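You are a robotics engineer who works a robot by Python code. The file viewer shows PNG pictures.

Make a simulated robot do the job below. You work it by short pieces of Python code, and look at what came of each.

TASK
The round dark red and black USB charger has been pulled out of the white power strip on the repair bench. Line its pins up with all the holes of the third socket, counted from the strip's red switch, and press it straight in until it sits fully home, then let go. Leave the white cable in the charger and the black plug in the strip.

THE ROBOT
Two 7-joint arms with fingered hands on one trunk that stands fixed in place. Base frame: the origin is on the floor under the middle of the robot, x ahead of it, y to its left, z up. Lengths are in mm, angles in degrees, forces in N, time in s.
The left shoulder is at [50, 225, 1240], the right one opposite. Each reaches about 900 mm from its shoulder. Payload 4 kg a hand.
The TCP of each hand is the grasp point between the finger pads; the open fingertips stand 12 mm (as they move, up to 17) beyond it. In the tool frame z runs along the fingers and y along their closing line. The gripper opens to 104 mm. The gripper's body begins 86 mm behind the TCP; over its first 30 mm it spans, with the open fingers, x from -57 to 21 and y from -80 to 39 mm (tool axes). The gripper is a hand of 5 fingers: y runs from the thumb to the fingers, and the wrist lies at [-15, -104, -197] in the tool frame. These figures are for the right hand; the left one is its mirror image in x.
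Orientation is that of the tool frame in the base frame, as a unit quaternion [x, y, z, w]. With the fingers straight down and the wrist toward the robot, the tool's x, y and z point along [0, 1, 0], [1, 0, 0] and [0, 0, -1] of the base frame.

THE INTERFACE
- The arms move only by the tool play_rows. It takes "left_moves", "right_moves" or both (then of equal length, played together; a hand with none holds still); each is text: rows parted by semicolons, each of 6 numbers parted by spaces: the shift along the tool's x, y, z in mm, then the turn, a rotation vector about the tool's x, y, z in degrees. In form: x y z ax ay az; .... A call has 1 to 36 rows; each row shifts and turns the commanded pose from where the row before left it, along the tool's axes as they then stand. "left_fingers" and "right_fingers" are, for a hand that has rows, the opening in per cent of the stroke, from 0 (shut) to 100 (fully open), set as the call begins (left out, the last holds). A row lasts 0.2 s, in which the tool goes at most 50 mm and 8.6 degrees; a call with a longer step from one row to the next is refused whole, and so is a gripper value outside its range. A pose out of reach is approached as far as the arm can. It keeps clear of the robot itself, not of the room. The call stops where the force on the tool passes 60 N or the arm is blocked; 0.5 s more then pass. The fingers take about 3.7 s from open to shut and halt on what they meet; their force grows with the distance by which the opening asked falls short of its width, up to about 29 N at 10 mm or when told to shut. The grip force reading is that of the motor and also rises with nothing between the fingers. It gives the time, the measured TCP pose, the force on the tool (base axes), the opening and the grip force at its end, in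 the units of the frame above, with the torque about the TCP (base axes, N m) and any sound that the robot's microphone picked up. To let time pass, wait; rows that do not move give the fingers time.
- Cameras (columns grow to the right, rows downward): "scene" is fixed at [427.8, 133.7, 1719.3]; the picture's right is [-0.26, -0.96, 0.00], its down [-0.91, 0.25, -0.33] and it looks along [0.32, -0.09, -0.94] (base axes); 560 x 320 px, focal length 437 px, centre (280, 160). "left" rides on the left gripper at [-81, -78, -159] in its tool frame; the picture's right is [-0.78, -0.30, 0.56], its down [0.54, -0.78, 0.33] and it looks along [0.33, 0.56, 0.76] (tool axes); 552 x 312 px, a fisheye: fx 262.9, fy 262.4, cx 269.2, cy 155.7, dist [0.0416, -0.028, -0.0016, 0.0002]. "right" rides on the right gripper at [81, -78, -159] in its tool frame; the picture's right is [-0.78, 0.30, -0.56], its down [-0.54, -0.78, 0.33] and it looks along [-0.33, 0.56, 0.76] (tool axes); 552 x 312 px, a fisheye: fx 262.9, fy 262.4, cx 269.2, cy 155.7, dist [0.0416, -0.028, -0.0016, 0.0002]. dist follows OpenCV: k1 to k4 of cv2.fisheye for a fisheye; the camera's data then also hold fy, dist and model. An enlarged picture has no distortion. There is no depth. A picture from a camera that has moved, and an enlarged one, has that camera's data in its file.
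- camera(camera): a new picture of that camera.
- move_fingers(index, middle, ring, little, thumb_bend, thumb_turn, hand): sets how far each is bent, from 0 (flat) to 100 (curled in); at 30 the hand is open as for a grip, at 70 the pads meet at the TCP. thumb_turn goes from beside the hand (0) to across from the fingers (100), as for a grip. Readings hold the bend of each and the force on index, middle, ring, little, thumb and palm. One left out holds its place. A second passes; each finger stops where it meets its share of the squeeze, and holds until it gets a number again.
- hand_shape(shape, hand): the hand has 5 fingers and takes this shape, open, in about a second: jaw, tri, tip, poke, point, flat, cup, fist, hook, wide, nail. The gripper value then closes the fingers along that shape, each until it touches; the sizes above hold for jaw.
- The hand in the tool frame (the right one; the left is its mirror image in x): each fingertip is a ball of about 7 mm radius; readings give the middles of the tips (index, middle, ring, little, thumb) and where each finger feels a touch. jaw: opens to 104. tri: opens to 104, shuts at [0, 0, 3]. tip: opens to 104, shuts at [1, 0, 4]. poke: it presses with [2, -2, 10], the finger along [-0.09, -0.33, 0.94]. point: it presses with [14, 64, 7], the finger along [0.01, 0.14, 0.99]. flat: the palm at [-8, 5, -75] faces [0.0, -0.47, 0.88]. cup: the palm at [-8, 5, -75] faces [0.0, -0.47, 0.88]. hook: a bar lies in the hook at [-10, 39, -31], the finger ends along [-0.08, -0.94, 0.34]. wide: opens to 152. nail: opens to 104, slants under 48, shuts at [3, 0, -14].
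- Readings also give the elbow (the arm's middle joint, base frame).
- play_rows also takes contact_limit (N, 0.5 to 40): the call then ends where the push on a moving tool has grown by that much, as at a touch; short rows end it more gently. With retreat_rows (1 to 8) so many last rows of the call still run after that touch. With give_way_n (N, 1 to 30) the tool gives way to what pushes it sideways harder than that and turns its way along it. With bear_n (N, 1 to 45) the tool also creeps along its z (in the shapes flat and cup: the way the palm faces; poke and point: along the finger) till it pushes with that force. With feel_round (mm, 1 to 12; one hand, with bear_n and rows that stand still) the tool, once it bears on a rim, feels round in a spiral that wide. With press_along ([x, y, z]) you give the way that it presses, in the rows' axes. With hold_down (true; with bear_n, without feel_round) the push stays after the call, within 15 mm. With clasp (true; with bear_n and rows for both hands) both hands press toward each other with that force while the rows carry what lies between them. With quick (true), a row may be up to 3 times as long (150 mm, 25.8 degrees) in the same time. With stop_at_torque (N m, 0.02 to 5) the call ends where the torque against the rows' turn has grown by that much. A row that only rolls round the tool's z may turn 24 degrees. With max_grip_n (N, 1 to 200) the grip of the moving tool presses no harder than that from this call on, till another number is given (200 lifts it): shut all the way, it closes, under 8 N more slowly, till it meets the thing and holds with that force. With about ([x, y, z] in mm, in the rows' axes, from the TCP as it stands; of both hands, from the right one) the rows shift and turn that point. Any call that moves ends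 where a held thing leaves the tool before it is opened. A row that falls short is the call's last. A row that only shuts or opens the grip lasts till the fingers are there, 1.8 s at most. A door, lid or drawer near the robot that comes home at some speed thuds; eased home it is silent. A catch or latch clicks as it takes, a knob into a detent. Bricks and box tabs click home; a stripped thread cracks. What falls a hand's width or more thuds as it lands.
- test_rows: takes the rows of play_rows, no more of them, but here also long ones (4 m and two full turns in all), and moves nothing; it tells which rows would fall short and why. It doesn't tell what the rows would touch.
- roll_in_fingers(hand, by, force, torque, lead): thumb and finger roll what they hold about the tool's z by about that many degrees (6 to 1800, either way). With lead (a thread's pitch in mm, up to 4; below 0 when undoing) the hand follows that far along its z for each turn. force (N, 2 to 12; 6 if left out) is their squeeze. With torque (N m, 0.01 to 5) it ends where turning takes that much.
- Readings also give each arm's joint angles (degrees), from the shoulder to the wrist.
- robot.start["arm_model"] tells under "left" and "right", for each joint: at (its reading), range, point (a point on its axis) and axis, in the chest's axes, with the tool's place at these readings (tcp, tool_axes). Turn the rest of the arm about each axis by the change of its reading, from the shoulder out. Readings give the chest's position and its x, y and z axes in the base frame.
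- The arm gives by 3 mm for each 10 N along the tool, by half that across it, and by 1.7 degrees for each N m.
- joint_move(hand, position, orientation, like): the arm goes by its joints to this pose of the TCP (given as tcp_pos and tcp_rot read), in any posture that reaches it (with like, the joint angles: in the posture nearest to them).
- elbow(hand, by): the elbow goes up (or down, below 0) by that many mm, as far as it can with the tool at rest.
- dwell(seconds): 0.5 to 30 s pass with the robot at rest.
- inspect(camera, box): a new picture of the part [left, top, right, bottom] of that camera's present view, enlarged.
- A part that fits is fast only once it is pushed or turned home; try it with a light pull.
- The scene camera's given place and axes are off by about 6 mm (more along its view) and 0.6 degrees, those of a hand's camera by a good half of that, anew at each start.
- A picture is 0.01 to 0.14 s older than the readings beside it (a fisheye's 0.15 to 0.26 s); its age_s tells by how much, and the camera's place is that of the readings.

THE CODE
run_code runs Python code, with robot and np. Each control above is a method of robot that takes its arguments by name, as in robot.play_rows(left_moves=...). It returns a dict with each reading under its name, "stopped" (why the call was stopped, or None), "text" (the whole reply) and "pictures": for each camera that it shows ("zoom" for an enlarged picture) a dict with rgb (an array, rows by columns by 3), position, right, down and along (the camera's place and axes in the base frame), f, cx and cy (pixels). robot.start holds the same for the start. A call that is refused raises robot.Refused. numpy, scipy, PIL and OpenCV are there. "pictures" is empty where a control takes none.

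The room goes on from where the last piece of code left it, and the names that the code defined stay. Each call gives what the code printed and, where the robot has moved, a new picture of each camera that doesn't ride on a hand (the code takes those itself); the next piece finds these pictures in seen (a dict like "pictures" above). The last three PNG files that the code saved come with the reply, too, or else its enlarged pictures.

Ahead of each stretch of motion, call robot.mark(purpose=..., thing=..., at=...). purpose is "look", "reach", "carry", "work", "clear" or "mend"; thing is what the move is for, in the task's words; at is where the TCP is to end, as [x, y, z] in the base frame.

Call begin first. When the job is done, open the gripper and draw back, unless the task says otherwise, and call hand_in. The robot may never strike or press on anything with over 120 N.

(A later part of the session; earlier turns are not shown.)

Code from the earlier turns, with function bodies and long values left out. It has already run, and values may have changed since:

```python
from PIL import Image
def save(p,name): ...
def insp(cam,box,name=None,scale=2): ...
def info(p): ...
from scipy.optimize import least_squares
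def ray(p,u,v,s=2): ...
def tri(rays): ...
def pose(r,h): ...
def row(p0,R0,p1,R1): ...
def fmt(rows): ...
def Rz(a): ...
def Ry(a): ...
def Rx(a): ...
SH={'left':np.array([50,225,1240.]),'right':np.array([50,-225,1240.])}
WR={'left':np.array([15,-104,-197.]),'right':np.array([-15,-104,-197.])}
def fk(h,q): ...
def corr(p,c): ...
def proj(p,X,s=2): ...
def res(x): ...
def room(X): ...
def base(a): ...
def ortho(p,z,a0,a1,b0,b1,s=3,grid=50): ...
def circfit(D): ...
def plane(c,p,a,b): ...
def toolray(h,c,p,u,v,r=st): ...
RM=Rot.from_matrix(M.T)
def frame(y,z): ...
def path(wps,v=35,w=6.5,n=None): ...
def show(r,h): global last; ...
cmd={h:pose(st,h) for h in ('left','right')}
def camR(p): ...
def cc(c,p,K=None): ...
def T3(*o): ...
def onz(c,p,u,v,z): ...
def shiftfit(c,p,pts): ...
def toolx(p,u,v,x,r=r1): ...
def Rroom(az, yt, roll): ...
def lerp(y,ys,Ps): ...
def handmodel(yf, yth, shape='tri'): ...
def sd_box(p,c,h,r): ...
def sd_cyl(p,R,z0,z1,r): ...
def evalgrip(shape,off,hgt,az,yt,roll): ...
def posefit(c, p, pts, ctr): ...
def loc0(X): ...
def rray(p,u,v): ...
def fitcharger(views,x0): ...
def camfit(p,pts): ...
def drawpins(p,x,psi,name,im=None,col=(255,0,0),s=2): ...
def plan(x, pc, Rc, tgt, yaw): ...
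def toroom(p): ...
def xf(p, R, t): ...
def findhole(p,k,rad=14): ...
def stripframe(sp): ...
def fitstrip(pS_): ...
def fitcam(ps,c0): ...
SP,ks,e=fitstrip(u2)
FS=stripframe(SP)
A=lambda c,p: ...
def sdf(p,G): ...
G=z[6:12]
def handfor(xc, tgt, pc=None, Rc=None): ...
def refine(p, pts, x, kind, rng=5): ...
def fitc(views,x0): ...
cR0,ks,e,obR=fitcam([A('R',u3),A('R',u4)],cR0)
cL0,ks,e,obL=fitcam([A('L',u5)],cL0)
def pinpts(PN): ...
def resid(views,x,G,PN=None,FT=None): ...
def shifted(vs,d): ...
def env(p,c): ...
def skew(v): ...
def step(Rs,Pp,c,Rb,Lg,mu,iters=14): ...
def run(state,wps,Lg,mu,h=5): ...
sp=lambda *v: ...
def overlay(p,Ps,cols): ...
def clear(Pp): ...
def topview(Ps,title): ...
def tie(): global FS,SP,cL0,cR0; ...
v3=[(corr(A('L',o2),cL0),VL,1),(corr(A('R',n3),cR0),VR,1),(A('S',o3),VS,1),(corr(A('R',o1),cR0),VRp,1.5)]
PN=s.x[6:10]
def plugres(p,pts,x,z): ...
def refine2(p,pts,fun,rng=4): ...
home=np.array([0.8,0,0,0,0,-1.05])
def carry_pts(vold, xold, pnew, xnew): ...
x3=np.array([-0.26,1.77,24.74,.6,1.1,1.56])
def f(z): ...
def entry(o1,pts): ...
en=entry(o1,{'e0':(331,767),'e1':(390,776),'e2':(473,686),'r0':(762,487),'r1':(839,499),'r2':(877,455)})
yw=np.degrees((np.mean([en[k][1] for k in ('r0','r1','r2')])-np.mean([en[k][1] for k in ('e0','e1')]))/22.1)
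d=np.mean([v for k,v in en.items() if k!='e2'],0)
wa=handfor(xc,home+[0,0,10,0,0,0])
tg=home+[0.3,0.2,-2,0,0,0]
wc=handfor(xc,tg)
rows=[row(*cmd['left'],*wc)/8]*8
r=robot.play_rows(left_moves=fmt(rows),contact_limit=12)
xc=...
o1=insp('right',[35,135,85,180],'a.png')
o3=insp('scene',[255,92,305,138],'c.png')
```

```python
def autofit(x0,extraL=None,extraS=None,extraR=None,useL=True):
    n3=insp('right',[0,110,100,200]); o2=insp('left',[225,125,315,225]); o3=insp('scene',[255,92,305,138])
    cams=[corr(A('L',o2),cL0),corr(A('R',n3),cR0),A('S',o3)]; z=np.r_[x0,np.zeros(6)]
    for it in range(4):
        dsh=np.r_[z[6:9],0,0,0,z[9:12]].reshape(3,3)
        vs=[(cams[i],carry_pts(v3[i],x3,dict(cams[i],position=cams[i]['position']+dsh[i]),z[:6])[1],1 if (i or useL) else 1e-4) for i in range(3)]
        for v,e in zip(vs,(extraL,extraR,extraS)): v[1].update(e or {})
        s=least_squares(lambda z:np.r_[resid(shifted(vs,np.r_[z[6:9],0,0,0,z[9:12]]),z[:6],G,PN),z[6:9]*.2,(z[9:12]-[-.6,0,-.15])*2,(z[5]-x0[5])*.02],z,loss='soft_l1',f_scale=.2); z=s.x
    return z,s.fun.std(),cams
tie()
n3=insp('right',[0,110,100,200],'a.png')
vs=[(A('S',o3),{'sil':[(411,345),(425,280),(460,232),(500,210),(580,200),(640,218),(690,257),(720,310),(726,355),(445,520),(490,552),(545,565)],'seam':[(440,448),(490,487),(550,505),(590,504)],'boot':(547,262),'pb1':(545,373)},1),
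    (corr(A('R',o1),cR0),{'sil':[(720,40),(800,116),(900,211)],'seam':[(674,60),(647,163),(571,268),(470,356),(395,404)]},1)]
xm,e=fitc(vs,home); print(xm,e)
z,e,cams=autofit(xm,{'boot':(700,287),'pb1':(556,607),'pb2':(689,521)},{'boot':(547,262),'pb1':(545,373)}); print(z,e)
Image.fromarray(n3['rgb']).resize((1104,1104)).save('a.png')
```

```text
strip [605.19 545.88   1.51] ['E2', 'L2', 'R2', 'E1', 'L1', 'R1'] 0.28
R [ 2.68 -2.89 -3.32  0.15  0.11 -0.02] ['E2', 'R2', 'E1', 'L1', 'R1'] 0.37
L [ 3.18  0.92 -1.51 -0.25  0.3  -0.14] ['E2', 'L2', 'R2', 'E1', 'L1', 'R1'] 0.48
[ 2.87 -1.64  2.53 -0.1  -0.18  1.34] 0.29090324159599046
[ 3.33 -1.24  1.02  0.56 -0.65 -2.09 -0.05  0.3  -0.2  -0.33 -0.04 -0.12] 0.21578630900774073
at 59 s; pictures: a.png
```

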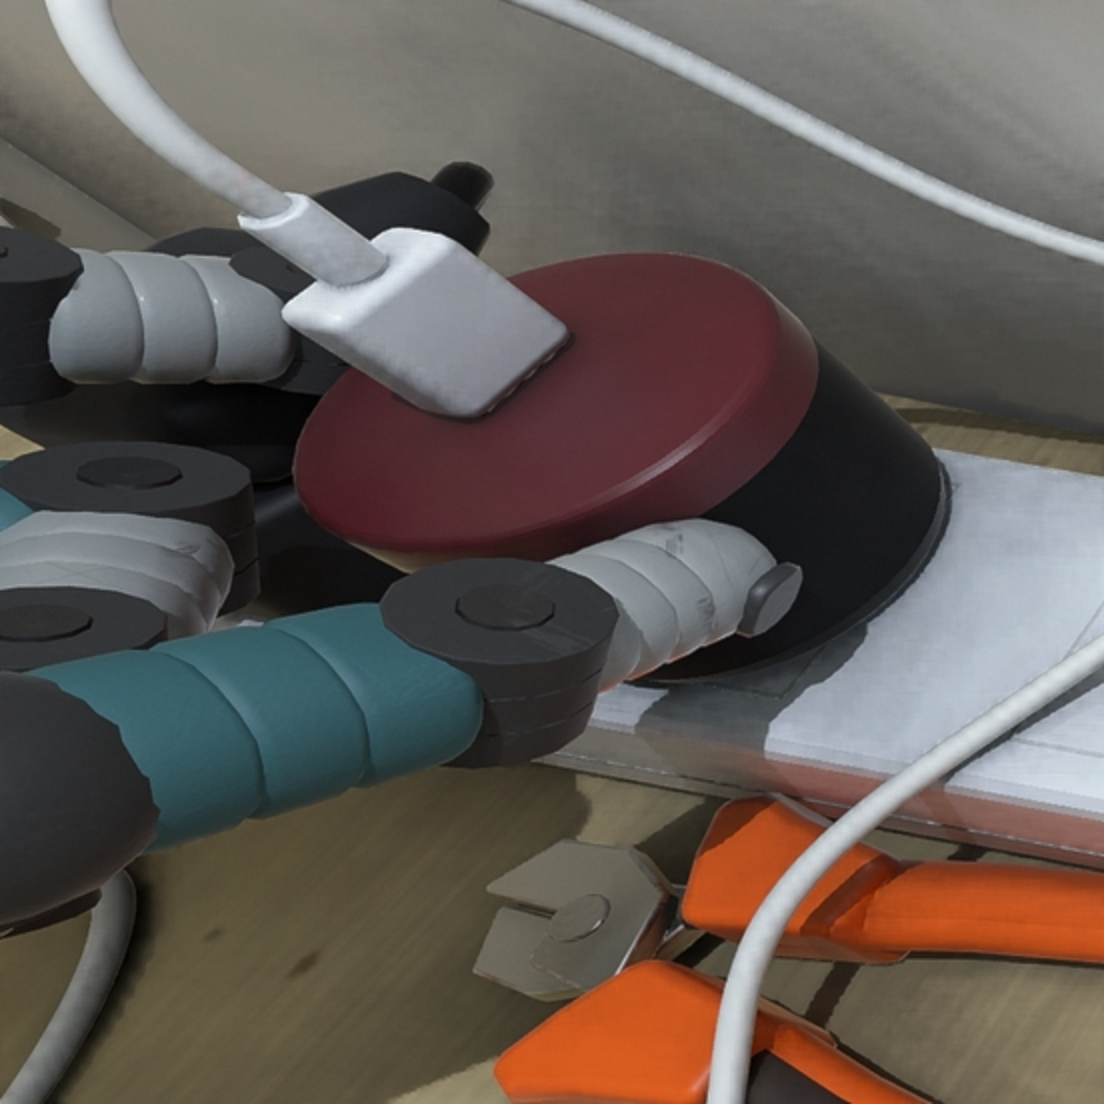

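```python
piv=np.array([-1.5,17,3.3])
def rolled(pR,ang):
    p,R=pR; R2=R*Ry(ang); return p+R.apply(piv)-R2.apply(piv),R2
tg=home+[-0.6,0,-3.5,0,0,0]; w0=handfor(xc,tg)
for ang in (10,14,18):
    w=rolled(w0,ang); print(ang,np.linalg.norm(w[0]+w[1].apply(WR['left'])-SH['left']),robot.test_rows(left_moves=fmt([row(*cmd['left'],*w)]))['text'].split('\n')[0])
print(np.linalg.norm(cmd['left'][0]+cmd['left'][1].apply(WR['left'])-SH['left']))
N=8; seq=[cmd['left']]+[rolled(handfor(xc,xc+(tg-xc)*i/N),14*i/N) for i in range(1,N+1)]
rows=[row(*seq[i],*seq[i+1]) for i in range(N)]
robot.mark(purpose='work',thing='round dark red and black USB charger',at=seq[-1][0].round(1).tolist())
r=robot.play_rows(left_moves=fmt(rows),contact_limit=12,max_grip_n=10); show(r,'left'); print(r['text'][:200],r['right_contact_force'])
if not r['stopped']: cmd['left']=seq[-1]; xc=tg
n3=insp('right',[0,110,100,200],'a.png')
o2=insp('left',[225,125,315,225],'b.png')
o3=insp('scene',[255,92,305,138],'c.png')
```

```text
10 668.210611145479 every row is in reach
14 668.7629160817752 every row is in reach
18 670.2639766701071 every row is in reach
671.0615458463391
t 60.8 stopped None | tcp room [591.14 533.37 820.2 ] F room [-0.3  -1.96  3.1 ] T [0.0, -0.14, -0.05]
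 w 47.0 ff 10.1 bend [40.0, 100.0, 100.0, 100.0, 66.0, 100.0] forces [9.3, 0.0, 0.0, 0.0, 8.3, 0.1]
 tips [[-1.7, 45.1, 3.8], [9.5, -3.0, -57.7], [24.3, -3.2, -66.1], [37.0, -5.5, -70.9], [-2.4, -13.1, 2.3]] 
 tips room [[615.0, 571.8, 820.0], [550.3, 549.3, 859.0], [535.3, 556.9, 856.3], [522.9, 560.9, 852.0], [588.1, 520.2, 819.4]]
 q [58.8, 3.0, -65.8, 30.2, 36.3, -22.0, 74.9] wristdist 666.9 [('left_touch', [[-0.6, 41.1, 2.9], None, None, None, [-2.0, -8.2, 3.4]]), ('right_touch', [[-2.2, 24.2, 3.0], None, None, None, [-1.6, -31.0, 2.1]])]
time_s: 60.8
left_tcp_pos: [795.9, 21.6, 820.2]
left_tcp_rot: [0.53, 0.78, -0.171, 0.286]
left_contact_force: [-1.5, -1.3, 3.1]
left_wrist_torque: [0.0, -0.14, -0.05]
left_grip_width: 47.0
left_finger [2.8, 3.7, 1.5]
at 61 s; pictures: scene, a.png, b.png, c.png
```

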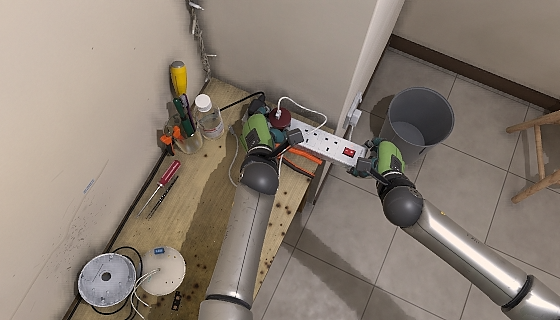

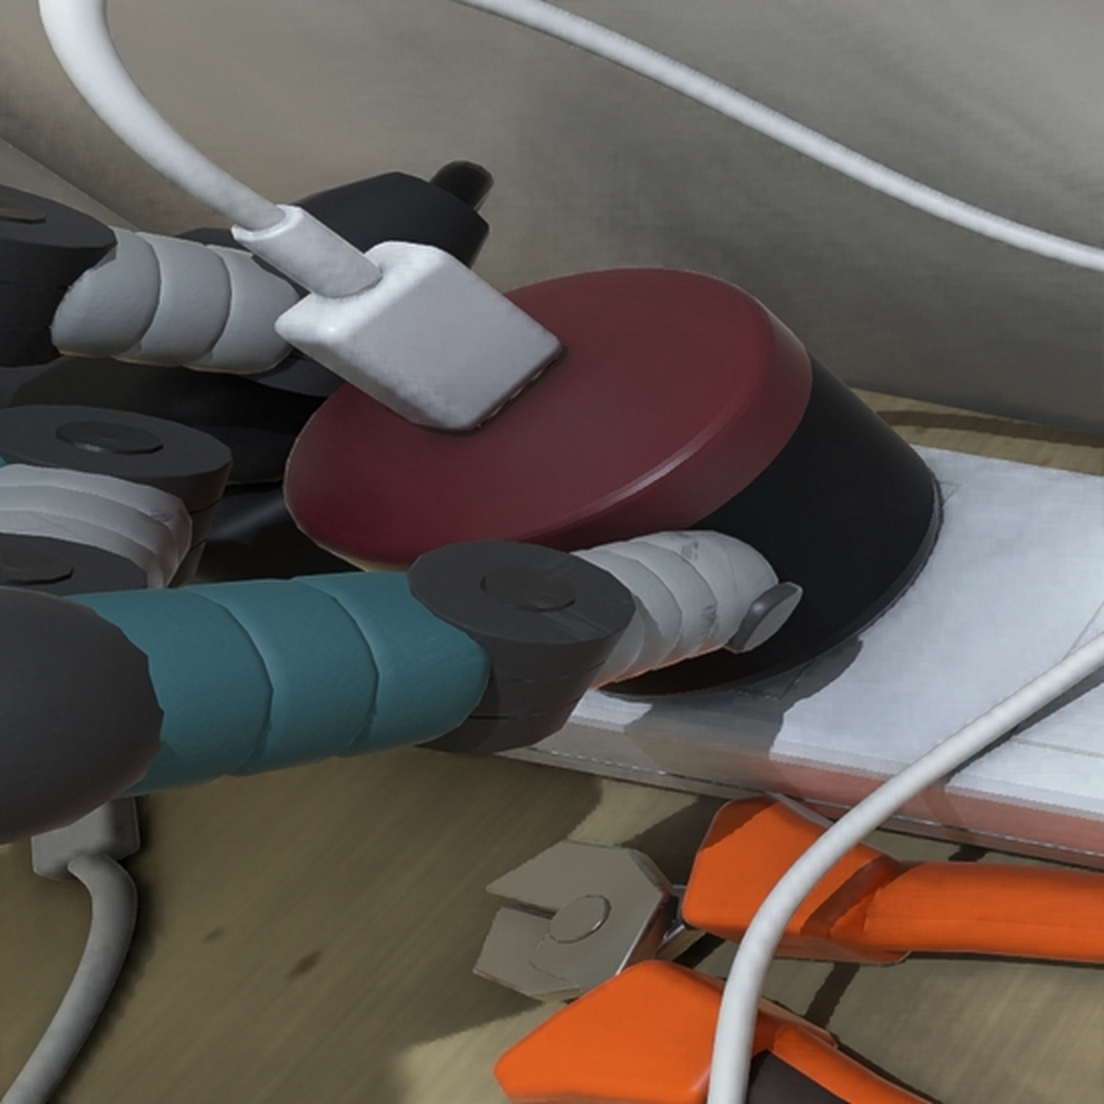

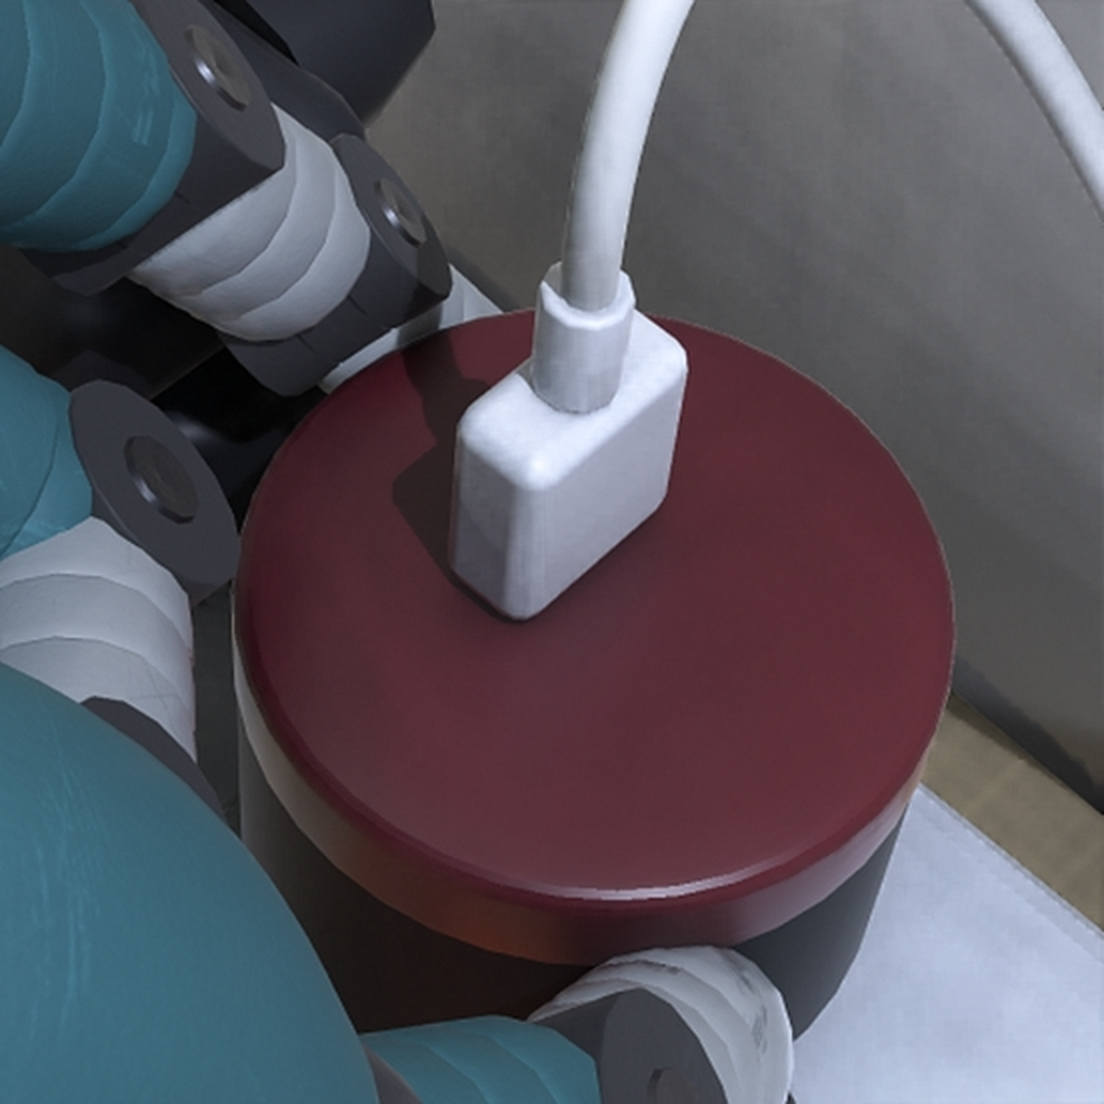

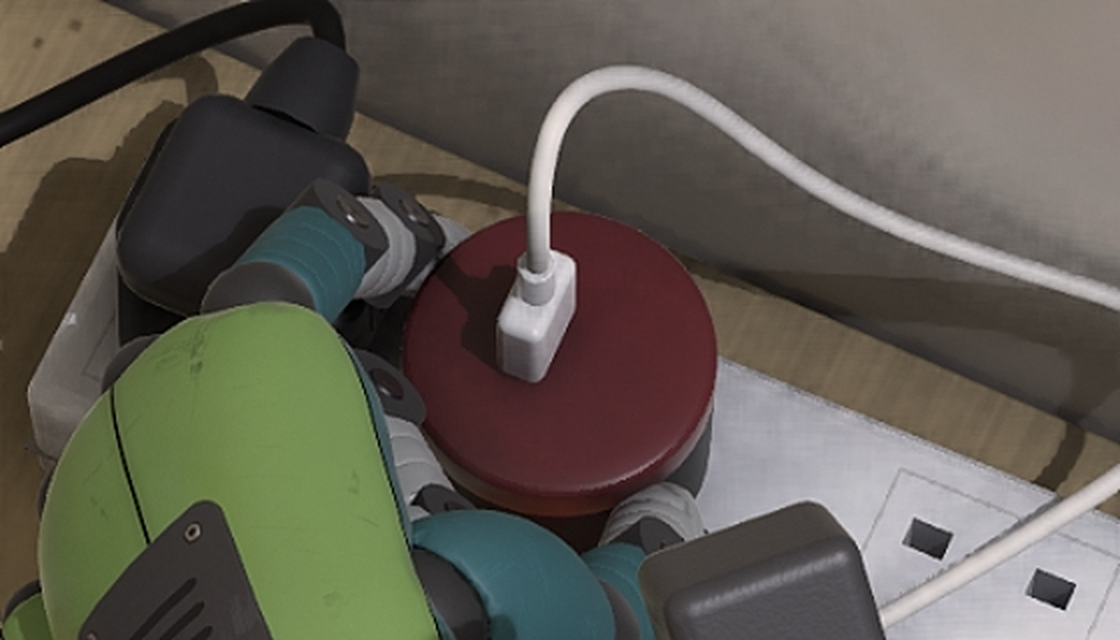

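```python
def tie2():
    global SP,FS,cR0,cL0
    u2=insp('scene',[275,105,355,165]); SP,ks,e=fitstrip(u2); print('strip',SP,ks,round(e,2)); FS=stripframe(SP)
    u3=insp('right',[80,130,220,225]); u5=insp('left',[290,190,430,300])
    cR0,ks,e,_=fitcam([A('R',u3)],cR0); print('R',cR0,ks,round(e,2))
    cL0,ks,e,_=fitcam([A('L',u5)],np.array([3,0,-1,-.28,.3,0])); print('L',cL0,ks,round(e,2))
tie2()
VL5={'sil':[(245,520),(280,448),(330,393),(400,347),(470,320),(525,309),(680,319),(750,343),(820,385),(880,443),(930,520),(953,610),(950,700),(925,770),(890,855),(868,925),(238,740),(241,810)],
     'seam':[(250,750),(290,822),(360,895),(440,940),(520,961),(580,966),(760,935),(820,903),(865,865)],'boot':(588,292),'pb1':(527,619),'pb2':(665,498)}
VR5={'sil':[(286,480),(300,435),(330,398),(530,285),(590,271),(650,267),(705,274),(745,293),(790,333),(850,390),(905,443)],'seam':[(811,385),(797,430),(765,472),(720,510),(695,526)],'pb1':(474,431),'pb2':(565,347)}
VS5={'sil':[(406,330),(425,283),(460,243),(500,220),(580,212),(635,230),(682,268),(711,320),(717,365)],'seam':[(450,478),(490,503),(540,516),(590,513)],'boot':(537,272),'pb1':(535,382)}
def seatfit(n3,o2,o3,x0):
    vs=[(corr(A('L',o2),cL0),dict(VL5),1),(corr(A('R',n3),cR0),dict(VR5),1),(A('S',o3),dict(VS5),1)]
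    for p,D,w in vs:
        for k in ('sil','seam'): D[k]=refine(p,D[k],x0,k,5)
    s=least_squares(lambda z:np.r_[resid(shifted(vs,np.r_[z[6:9],0,0,0,z[9:12]]),z[:6],G,PN),z[6:9]*.4,(z[9:12]-[-.5,0,-.15])*1.5],np.r_[x0,np.zeros(6)],loss='soft_l1',f_scale=.2)
    return s.x,s.fun.std()
z,e=seatfit(n3,o2,o3,home); print(z,e)
Image.fromarray(drawpins(corr(A('R',n3),cR0),home,0,None)).resize((300,300)).save('a.png')
```

```text
strip [605.05 545.9    1.58] ['E2', 'L2', 'R2', 'E1', 'L1', 'R1'] 0.26
R [ 2.74 -2.96 -3.3   0.14  0.12  0.03] ['E2', 'R2', 'E1', 'L1', 'R1'] 0.37
L [ 1.57  1.76 -1.52 -0.64 -0.62  0.1 ] ['E2', 'L2', 'R2', 'E1', 'L1', 'R1'] 0.55
[ 1.23 -0.96 -0.09 -0.01  0.44  0.2  -0.23  0.21 -0.52 -0.15 -0.06 -0.12] 0.16598653882143388
at 61 s; pictures: a.png
```

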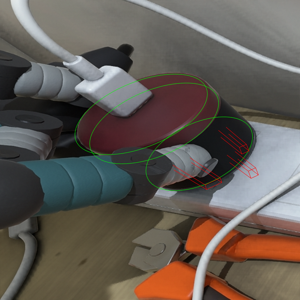

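```python
W=RM*FS[0]
pc,Rc=cmd['left']; pa=pc+W.apply([-0.3,1.3,0.5]); pb=pa+W.apply([0,0,-13])
rows=[row(pc,Rc,pa,Rc)/2]*2+[row(pa,Rc,pb,Rc)/9]*9
r=robot.play_rows(left_moves=fmt(rows),contact_limit=20,max_grip_n=20); show(r,'left'); print(r['text'][:120],'...',r['text'][-400:])
if not r['stopped']: cmd['left']=(pb,Rc)
n3=insp('right',[0,110,100,200],'a.png')
o2=insp('left',[225,125,315,225],'b.png')
o3=insp('scene',[255,92,305,138],'c.png')
```

```text
t 63.7 stopped stopped in row 11 (left hand): the force on the tool changed by as much as was asked; the commanded pose now lies on the row's line, as far along as the tool got | tcp room [594.4  536.94 819.  ] F room [-3.04 -2.6   5.9 ] T [0.02, -0.07, -0.1]
 w 50.2 ff 20.2 bend [41.0, 100.0, 100.0, 100.0, 65.0, 100.0] forces [20.4, 0.0, 0.0, 0.1, 20.6, 0.0]
 tips [[-2.0, 43.6, 4.5], [9.5, -3.0, -57.7], [24.3, -3.2, -66.1], [37.0, -5.5, -70.9], [-2.4, -13.1, 2.3]] 
 tips room [[618.4, 573.7, 819.1], [553.2, 552.6, 857.5], [538.3, 560.3, 854.7], [525.9, 564.4, 850.3], [591.3, 523.8, 818.0]]
 q [59.0, 2.0, -65.4, 27.7, 36.6, -20.0, 73.6] wristdist 670.8 [('left_touch', [[-1.2, 39.6, 4.1], None, None, None, [-2.6, -9.0, 3.2]]), ('right_touch', [[-1.7, 24.8, 2.4], None, None, None, [0.1, -31.3, 3.3]])]
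time_s: 63.7
left_tcp_pos: [800.7, 22.2, 819.0]
left_tcp_rot: [0.534, 0.776, -0.166, 0.292]
left_contact_force: [-4.0, 0 ...  104.7]
right_elbow: [260.3, -313.1, 975.3]
left joints allow a turn about the tool's z of: [10.0, -20.0]
chest position: [0.4, -0.1, 1239.3]
chest axes: [[1.0, -0.0001, 0.0005], [0.0001, 1.0, -0.0001], [-0.0005, 0.0001, 1.0]]
heard: snap
stopped in row 11 (left hand): the force on the tool changed by as much as was asked; the commanded pose now lies on the row's line, as far along as the tool got
at 64 s; pictures: scene, a.png, b.png, c.png
```

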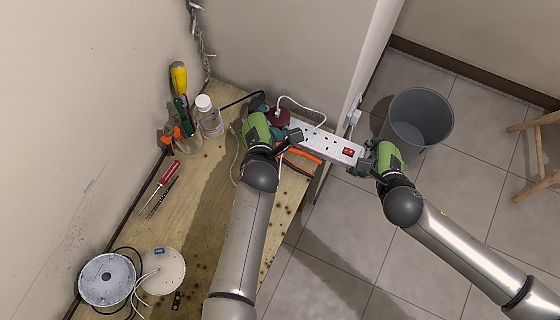

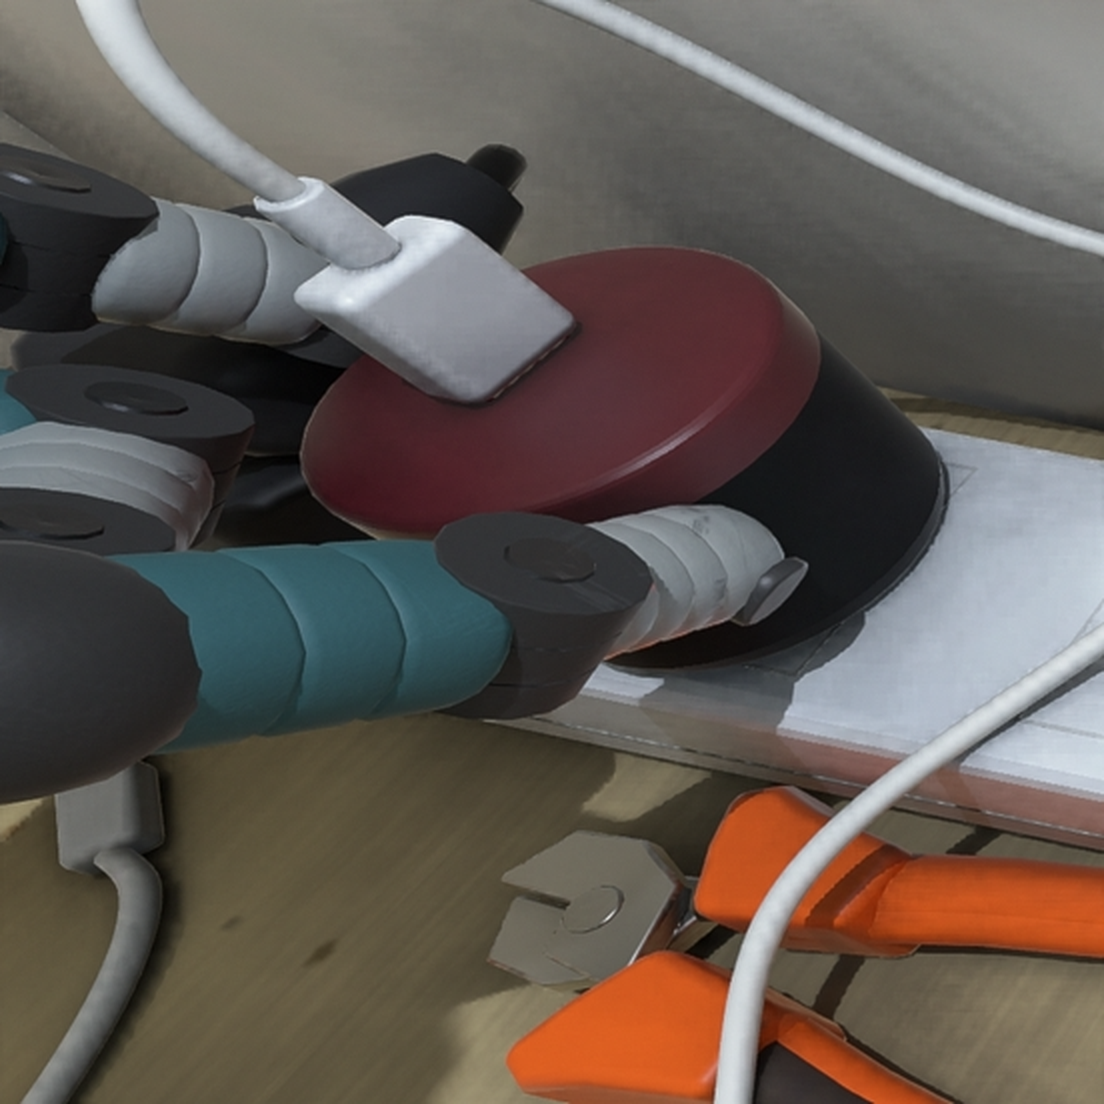

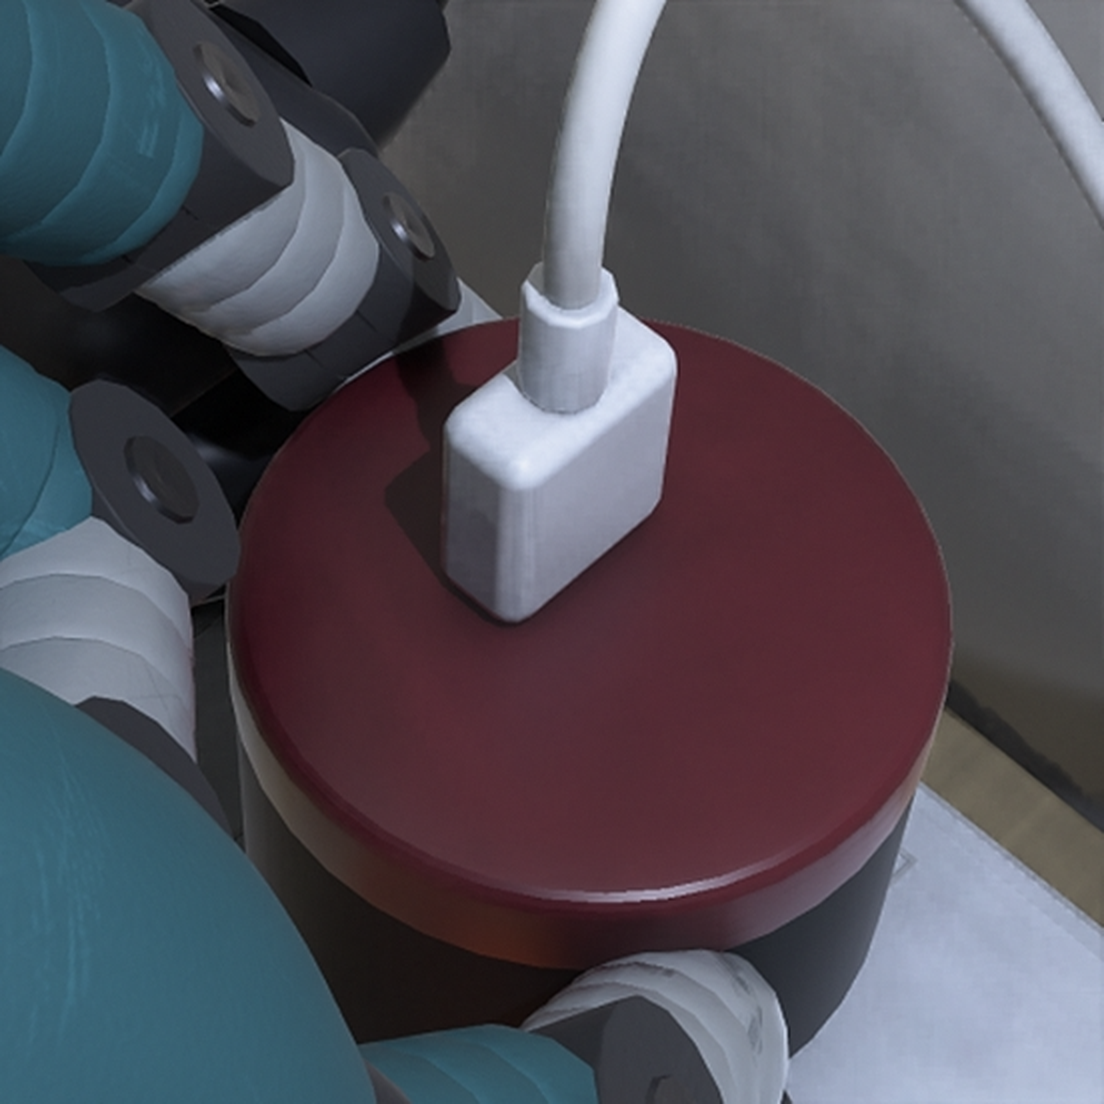

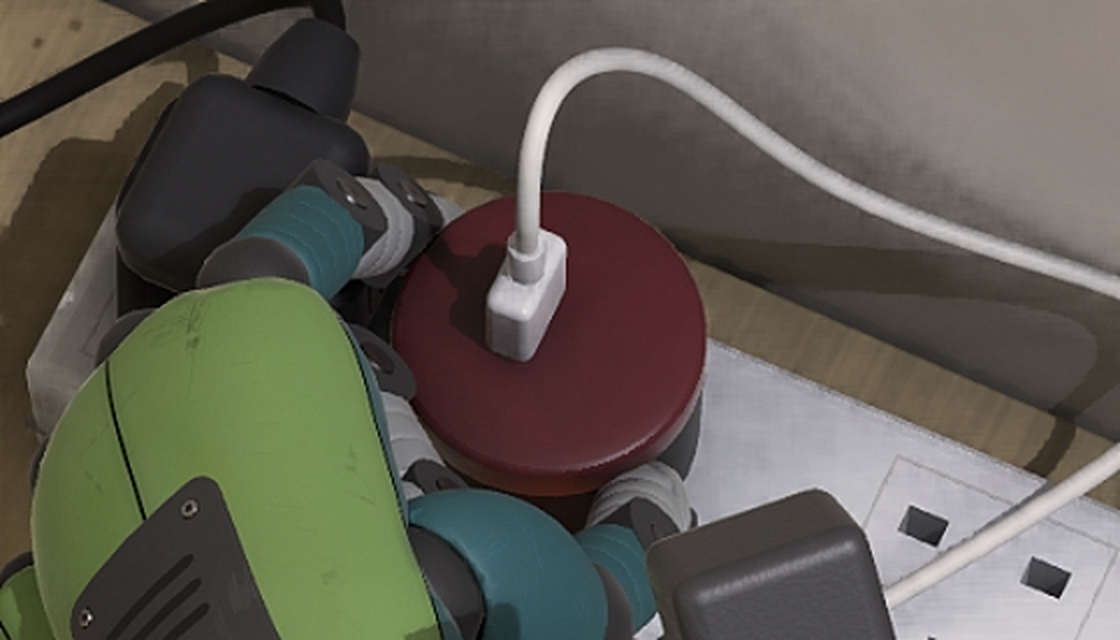

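```python
pc,Rc=pose(r,'left'); pc=pc+[0,0,-1.0]
pa=pc+base([-1.5,-1.5,6])
robot.mark(purpose='work',thing='round dark red and black USB charger',at=pa.round(1).tolist())
rows=[row(pc,Rc,pa,Rc)/4]*4+[np.zeros(6)]*3
r=robot.play_rows(left_moves=fmt(rows),contact_limit=14); show(r,'left'); print({k:r[k] for k in r if 'mean' in k or 'heard' in k},r['right_contact_force'])
cmd['left']=(pa,Rc)
n3=insp('right',[0,110,100,200],'a.png')
n1=insp('left',[150,80,420,310],'b.png')
o3=insp('scene',[255,92,305,138],'c.png')
```

```text
t 65.2 stopped None | tcp room [592.59 535.67 823.5 ] F room [ 0.38 -0.6  -3.1 ] T [-0.02, -0.02, 0.03]
 w 49.8 ff 20.4 bend [41.0, 100.0, 100.0, 100.0, 65.0, 100.0] forces [19.0, 0.0, 0.1, 0.0, 17.5, 0.0]
 tips [[-1.2, 44.2, 4.7], [9.5, -3.0, -57.7], [24.3, -3.2, -66.1], [37.0, -5.5, -70.9], [-0.9, -14.1, 3.3]] 
 tips room [[616.3, 573.3, 822.8], [551.5, 551.3, 862.2], [536.5, 558.9, 859.4], [524.1, 563.0, 855.0], [588.7, 522.0, 820.8]]
 q [58.6, 3.1, -65.1, 30.5, 34.4, -21.7, 75.9] wristdist 667.0 [('left_touch', [[-0.6, 39.6, 3.9], None, None, None, [-0.5, -9.5, 2.5]]), ('right_touch', [[-2.1, 24.9, 3.0], None, None, None, [-0.2, -31.0, 3.0]])]
{'left_mean force': [0.12, 0.07, -2.3], 'right_mean force': [0.87, 1.85, 1.84]} [0.8, 2.4, 1.7]
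at 65 s; pictures: scene, a.png, b.png, c.png
```

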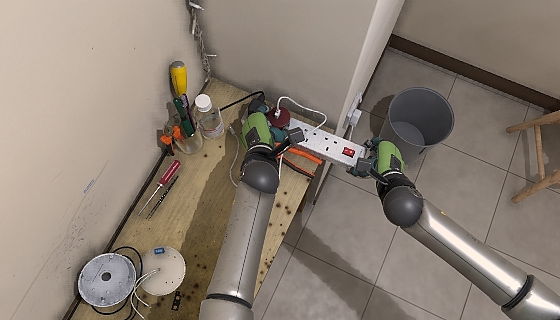

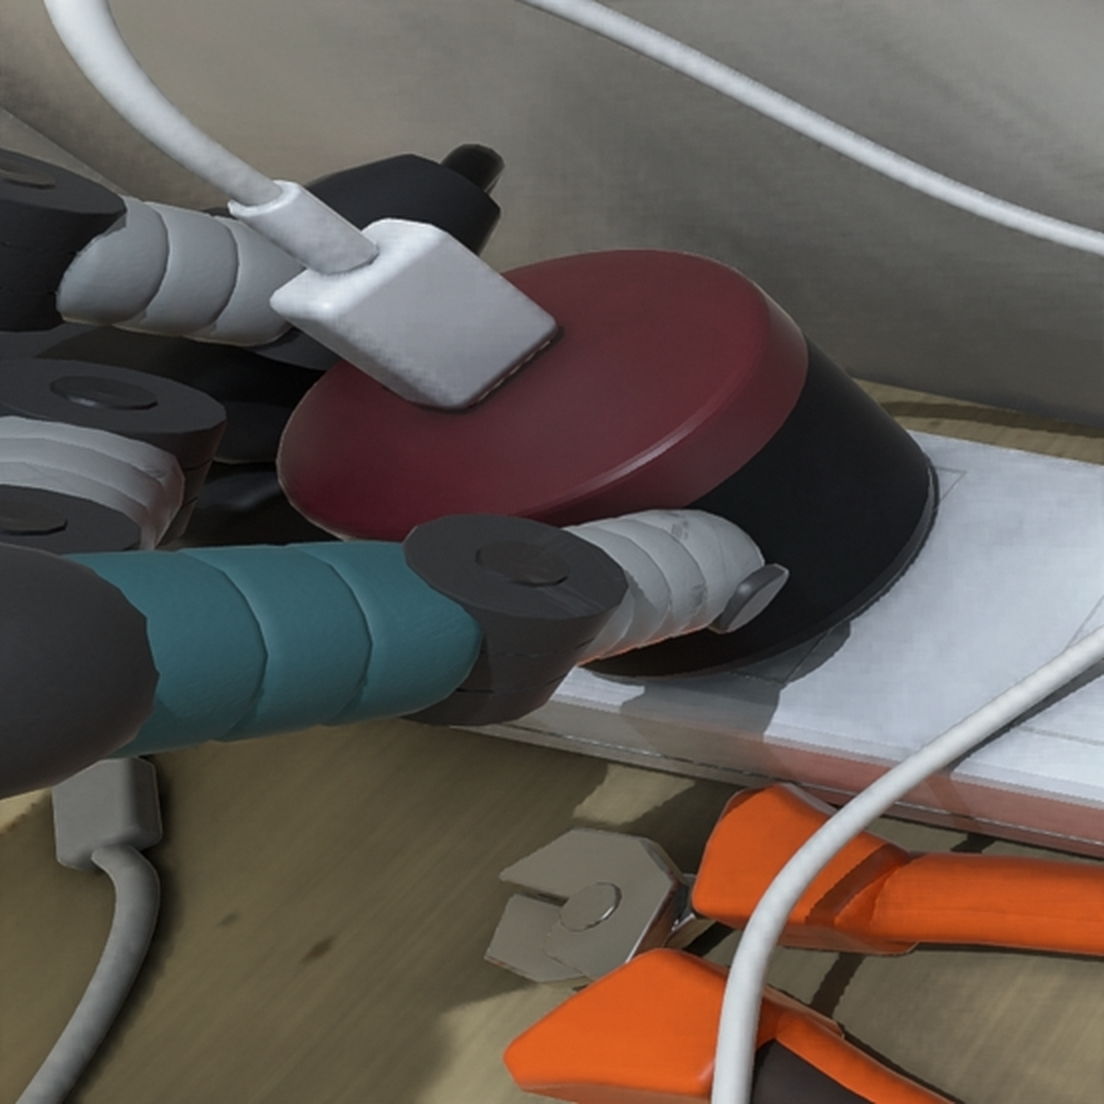

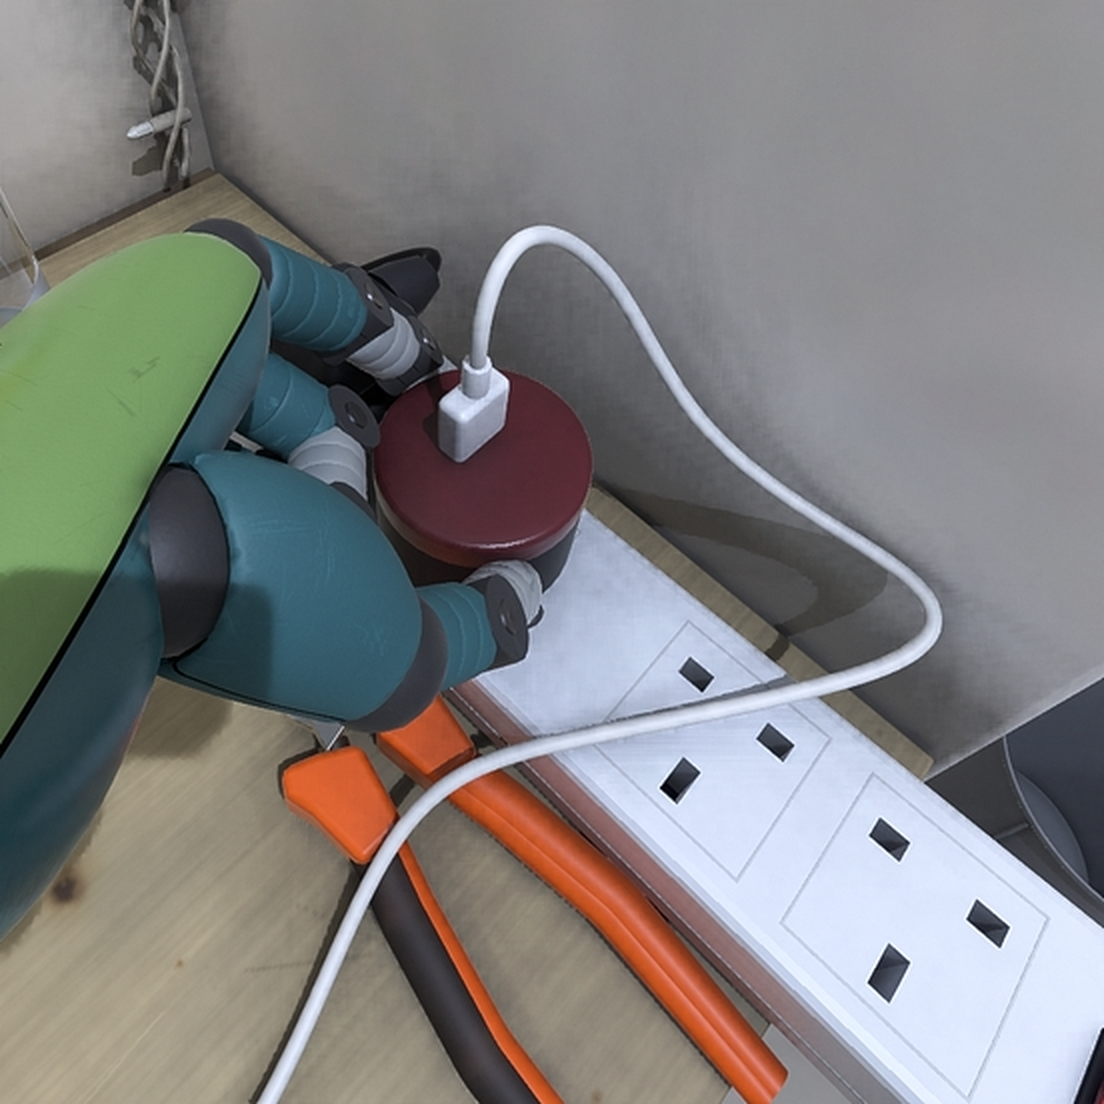

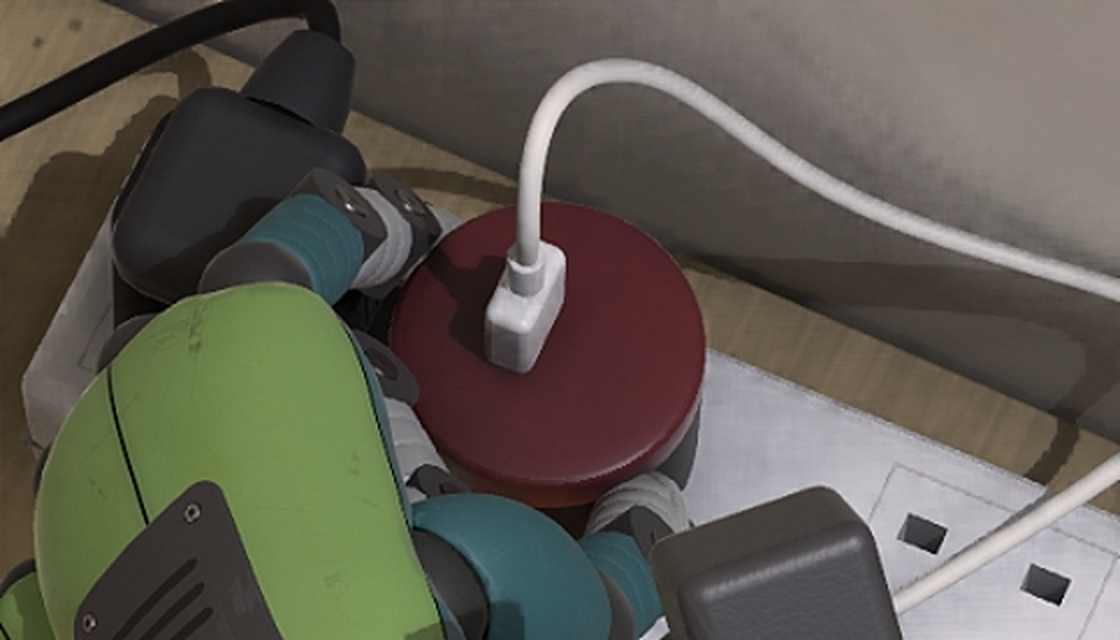

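```python
pc,Rc=cmd['left']; pa=pc+[0,0,-2.5]; pe=base([385,525,960])
robot.mark(purpose='clear',thing='round dark red and black USB charger',at=pe.round(1).tolist())
r=robot.play_rows(left_moves=fmt([row(pc,Rc,pa,Rc)/2]*2),max_grip_n=8)
r=robot.move_fingers(index=36,thumb_bend=52,hand='left'); show(r,'left'); cmd['left']=(pa,Rc)
if max(r['left_finger forces'])<3:
    rows,_,_=path([cmd['left'],(pa+base([-3,-1,24]),Rc),(pa+base([-50,-3,75]),Rc),(pe,Rc)],v=28)
    r=robot.play_rows(left_moves=fmt(rows)); show(r,'left')
    if not r['stopped']: cmd['left']=(pe,Rc)
n3=insp('right',[0,110,100,200],'a.png')
n1=insp('left',[150,40,450,310],'b.png')
n2=insp('scene',[170,55,370,195],'c.png')
```

```text
t 67.4 stopped None | tcp room [593.79 535.5  822.8 ] F room [-0.14 -1.83  0.  ] T [0.01, -0.04, -0.01]
 w 64.9 ff 0.3 bend [36.0, 100.0, 100.0, 100.0, 51.0, 100.0] forces [0.8, 0.1, 0.1, 0.0, 0.1, 0.1]
 tips [[-1.9, 49.7, 5.4], [9.5, -3.0, -57.7], [24.3, -3.2, -66.1], [37.0, -5.5, -70.9], [2.1, -29.4, 1.9]] 
 tips room [[620.9, 577.5, 822.2], [552.7, 551.2, 861.5], [537.7, 558.8, 858.7], [525.3, 562.8, 854.3], [580.0, 509.7, 818.6]]
 q [58.6, 2.8, -65.1, 30.0, 34.6, -21.3, 75.6] wristdist 668.2 [('left_touch', [[2.6, 54.8, 10.0], None, None, None, None]), ('right_touch', [[0.1, 24.9, 4.3], None, None, None, [0.7, -31.3, 2.9]])]
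t 70.4 stopped None | tcp room [386.26 523.94 961.  ] F room [-0.01 -0.14  0.2 ] T [-0.03, 0.02, 0.0]
 w 67.3 ff 0.0 bend [36.0, 100.0, 100.0, 100.0, 50.0, 100.0] forces [0.0, 0.1, 0.0, 0.1, 0.0, 0.1]
 tips [[-6.4, 52.2, 3.5], [9.5, -3.0, -57.7], [24.3, -3.2, -66.1], [37.0, -5.5, -70.9], [2.1, -29.4, 1.9]] 
 tips room [[416.4, 567.0, 964.8], [345.1, 539.6, 999.6], [330.2, 547.2, 996.8], [317.7, 551.2, 992.5], [372.5, 498.1, 956.8]]
 q [47.6, 45.8, -57.4, 103.6, 29.7, -51.4, 93.2] wristdist 452.4 [('right_touch', [[0.6, 24.9, 4.6], None, None, None, [1.3, -31.2, 3.9]])]
at 70 s; pictures: scene, a.png, b.png, c.png
```

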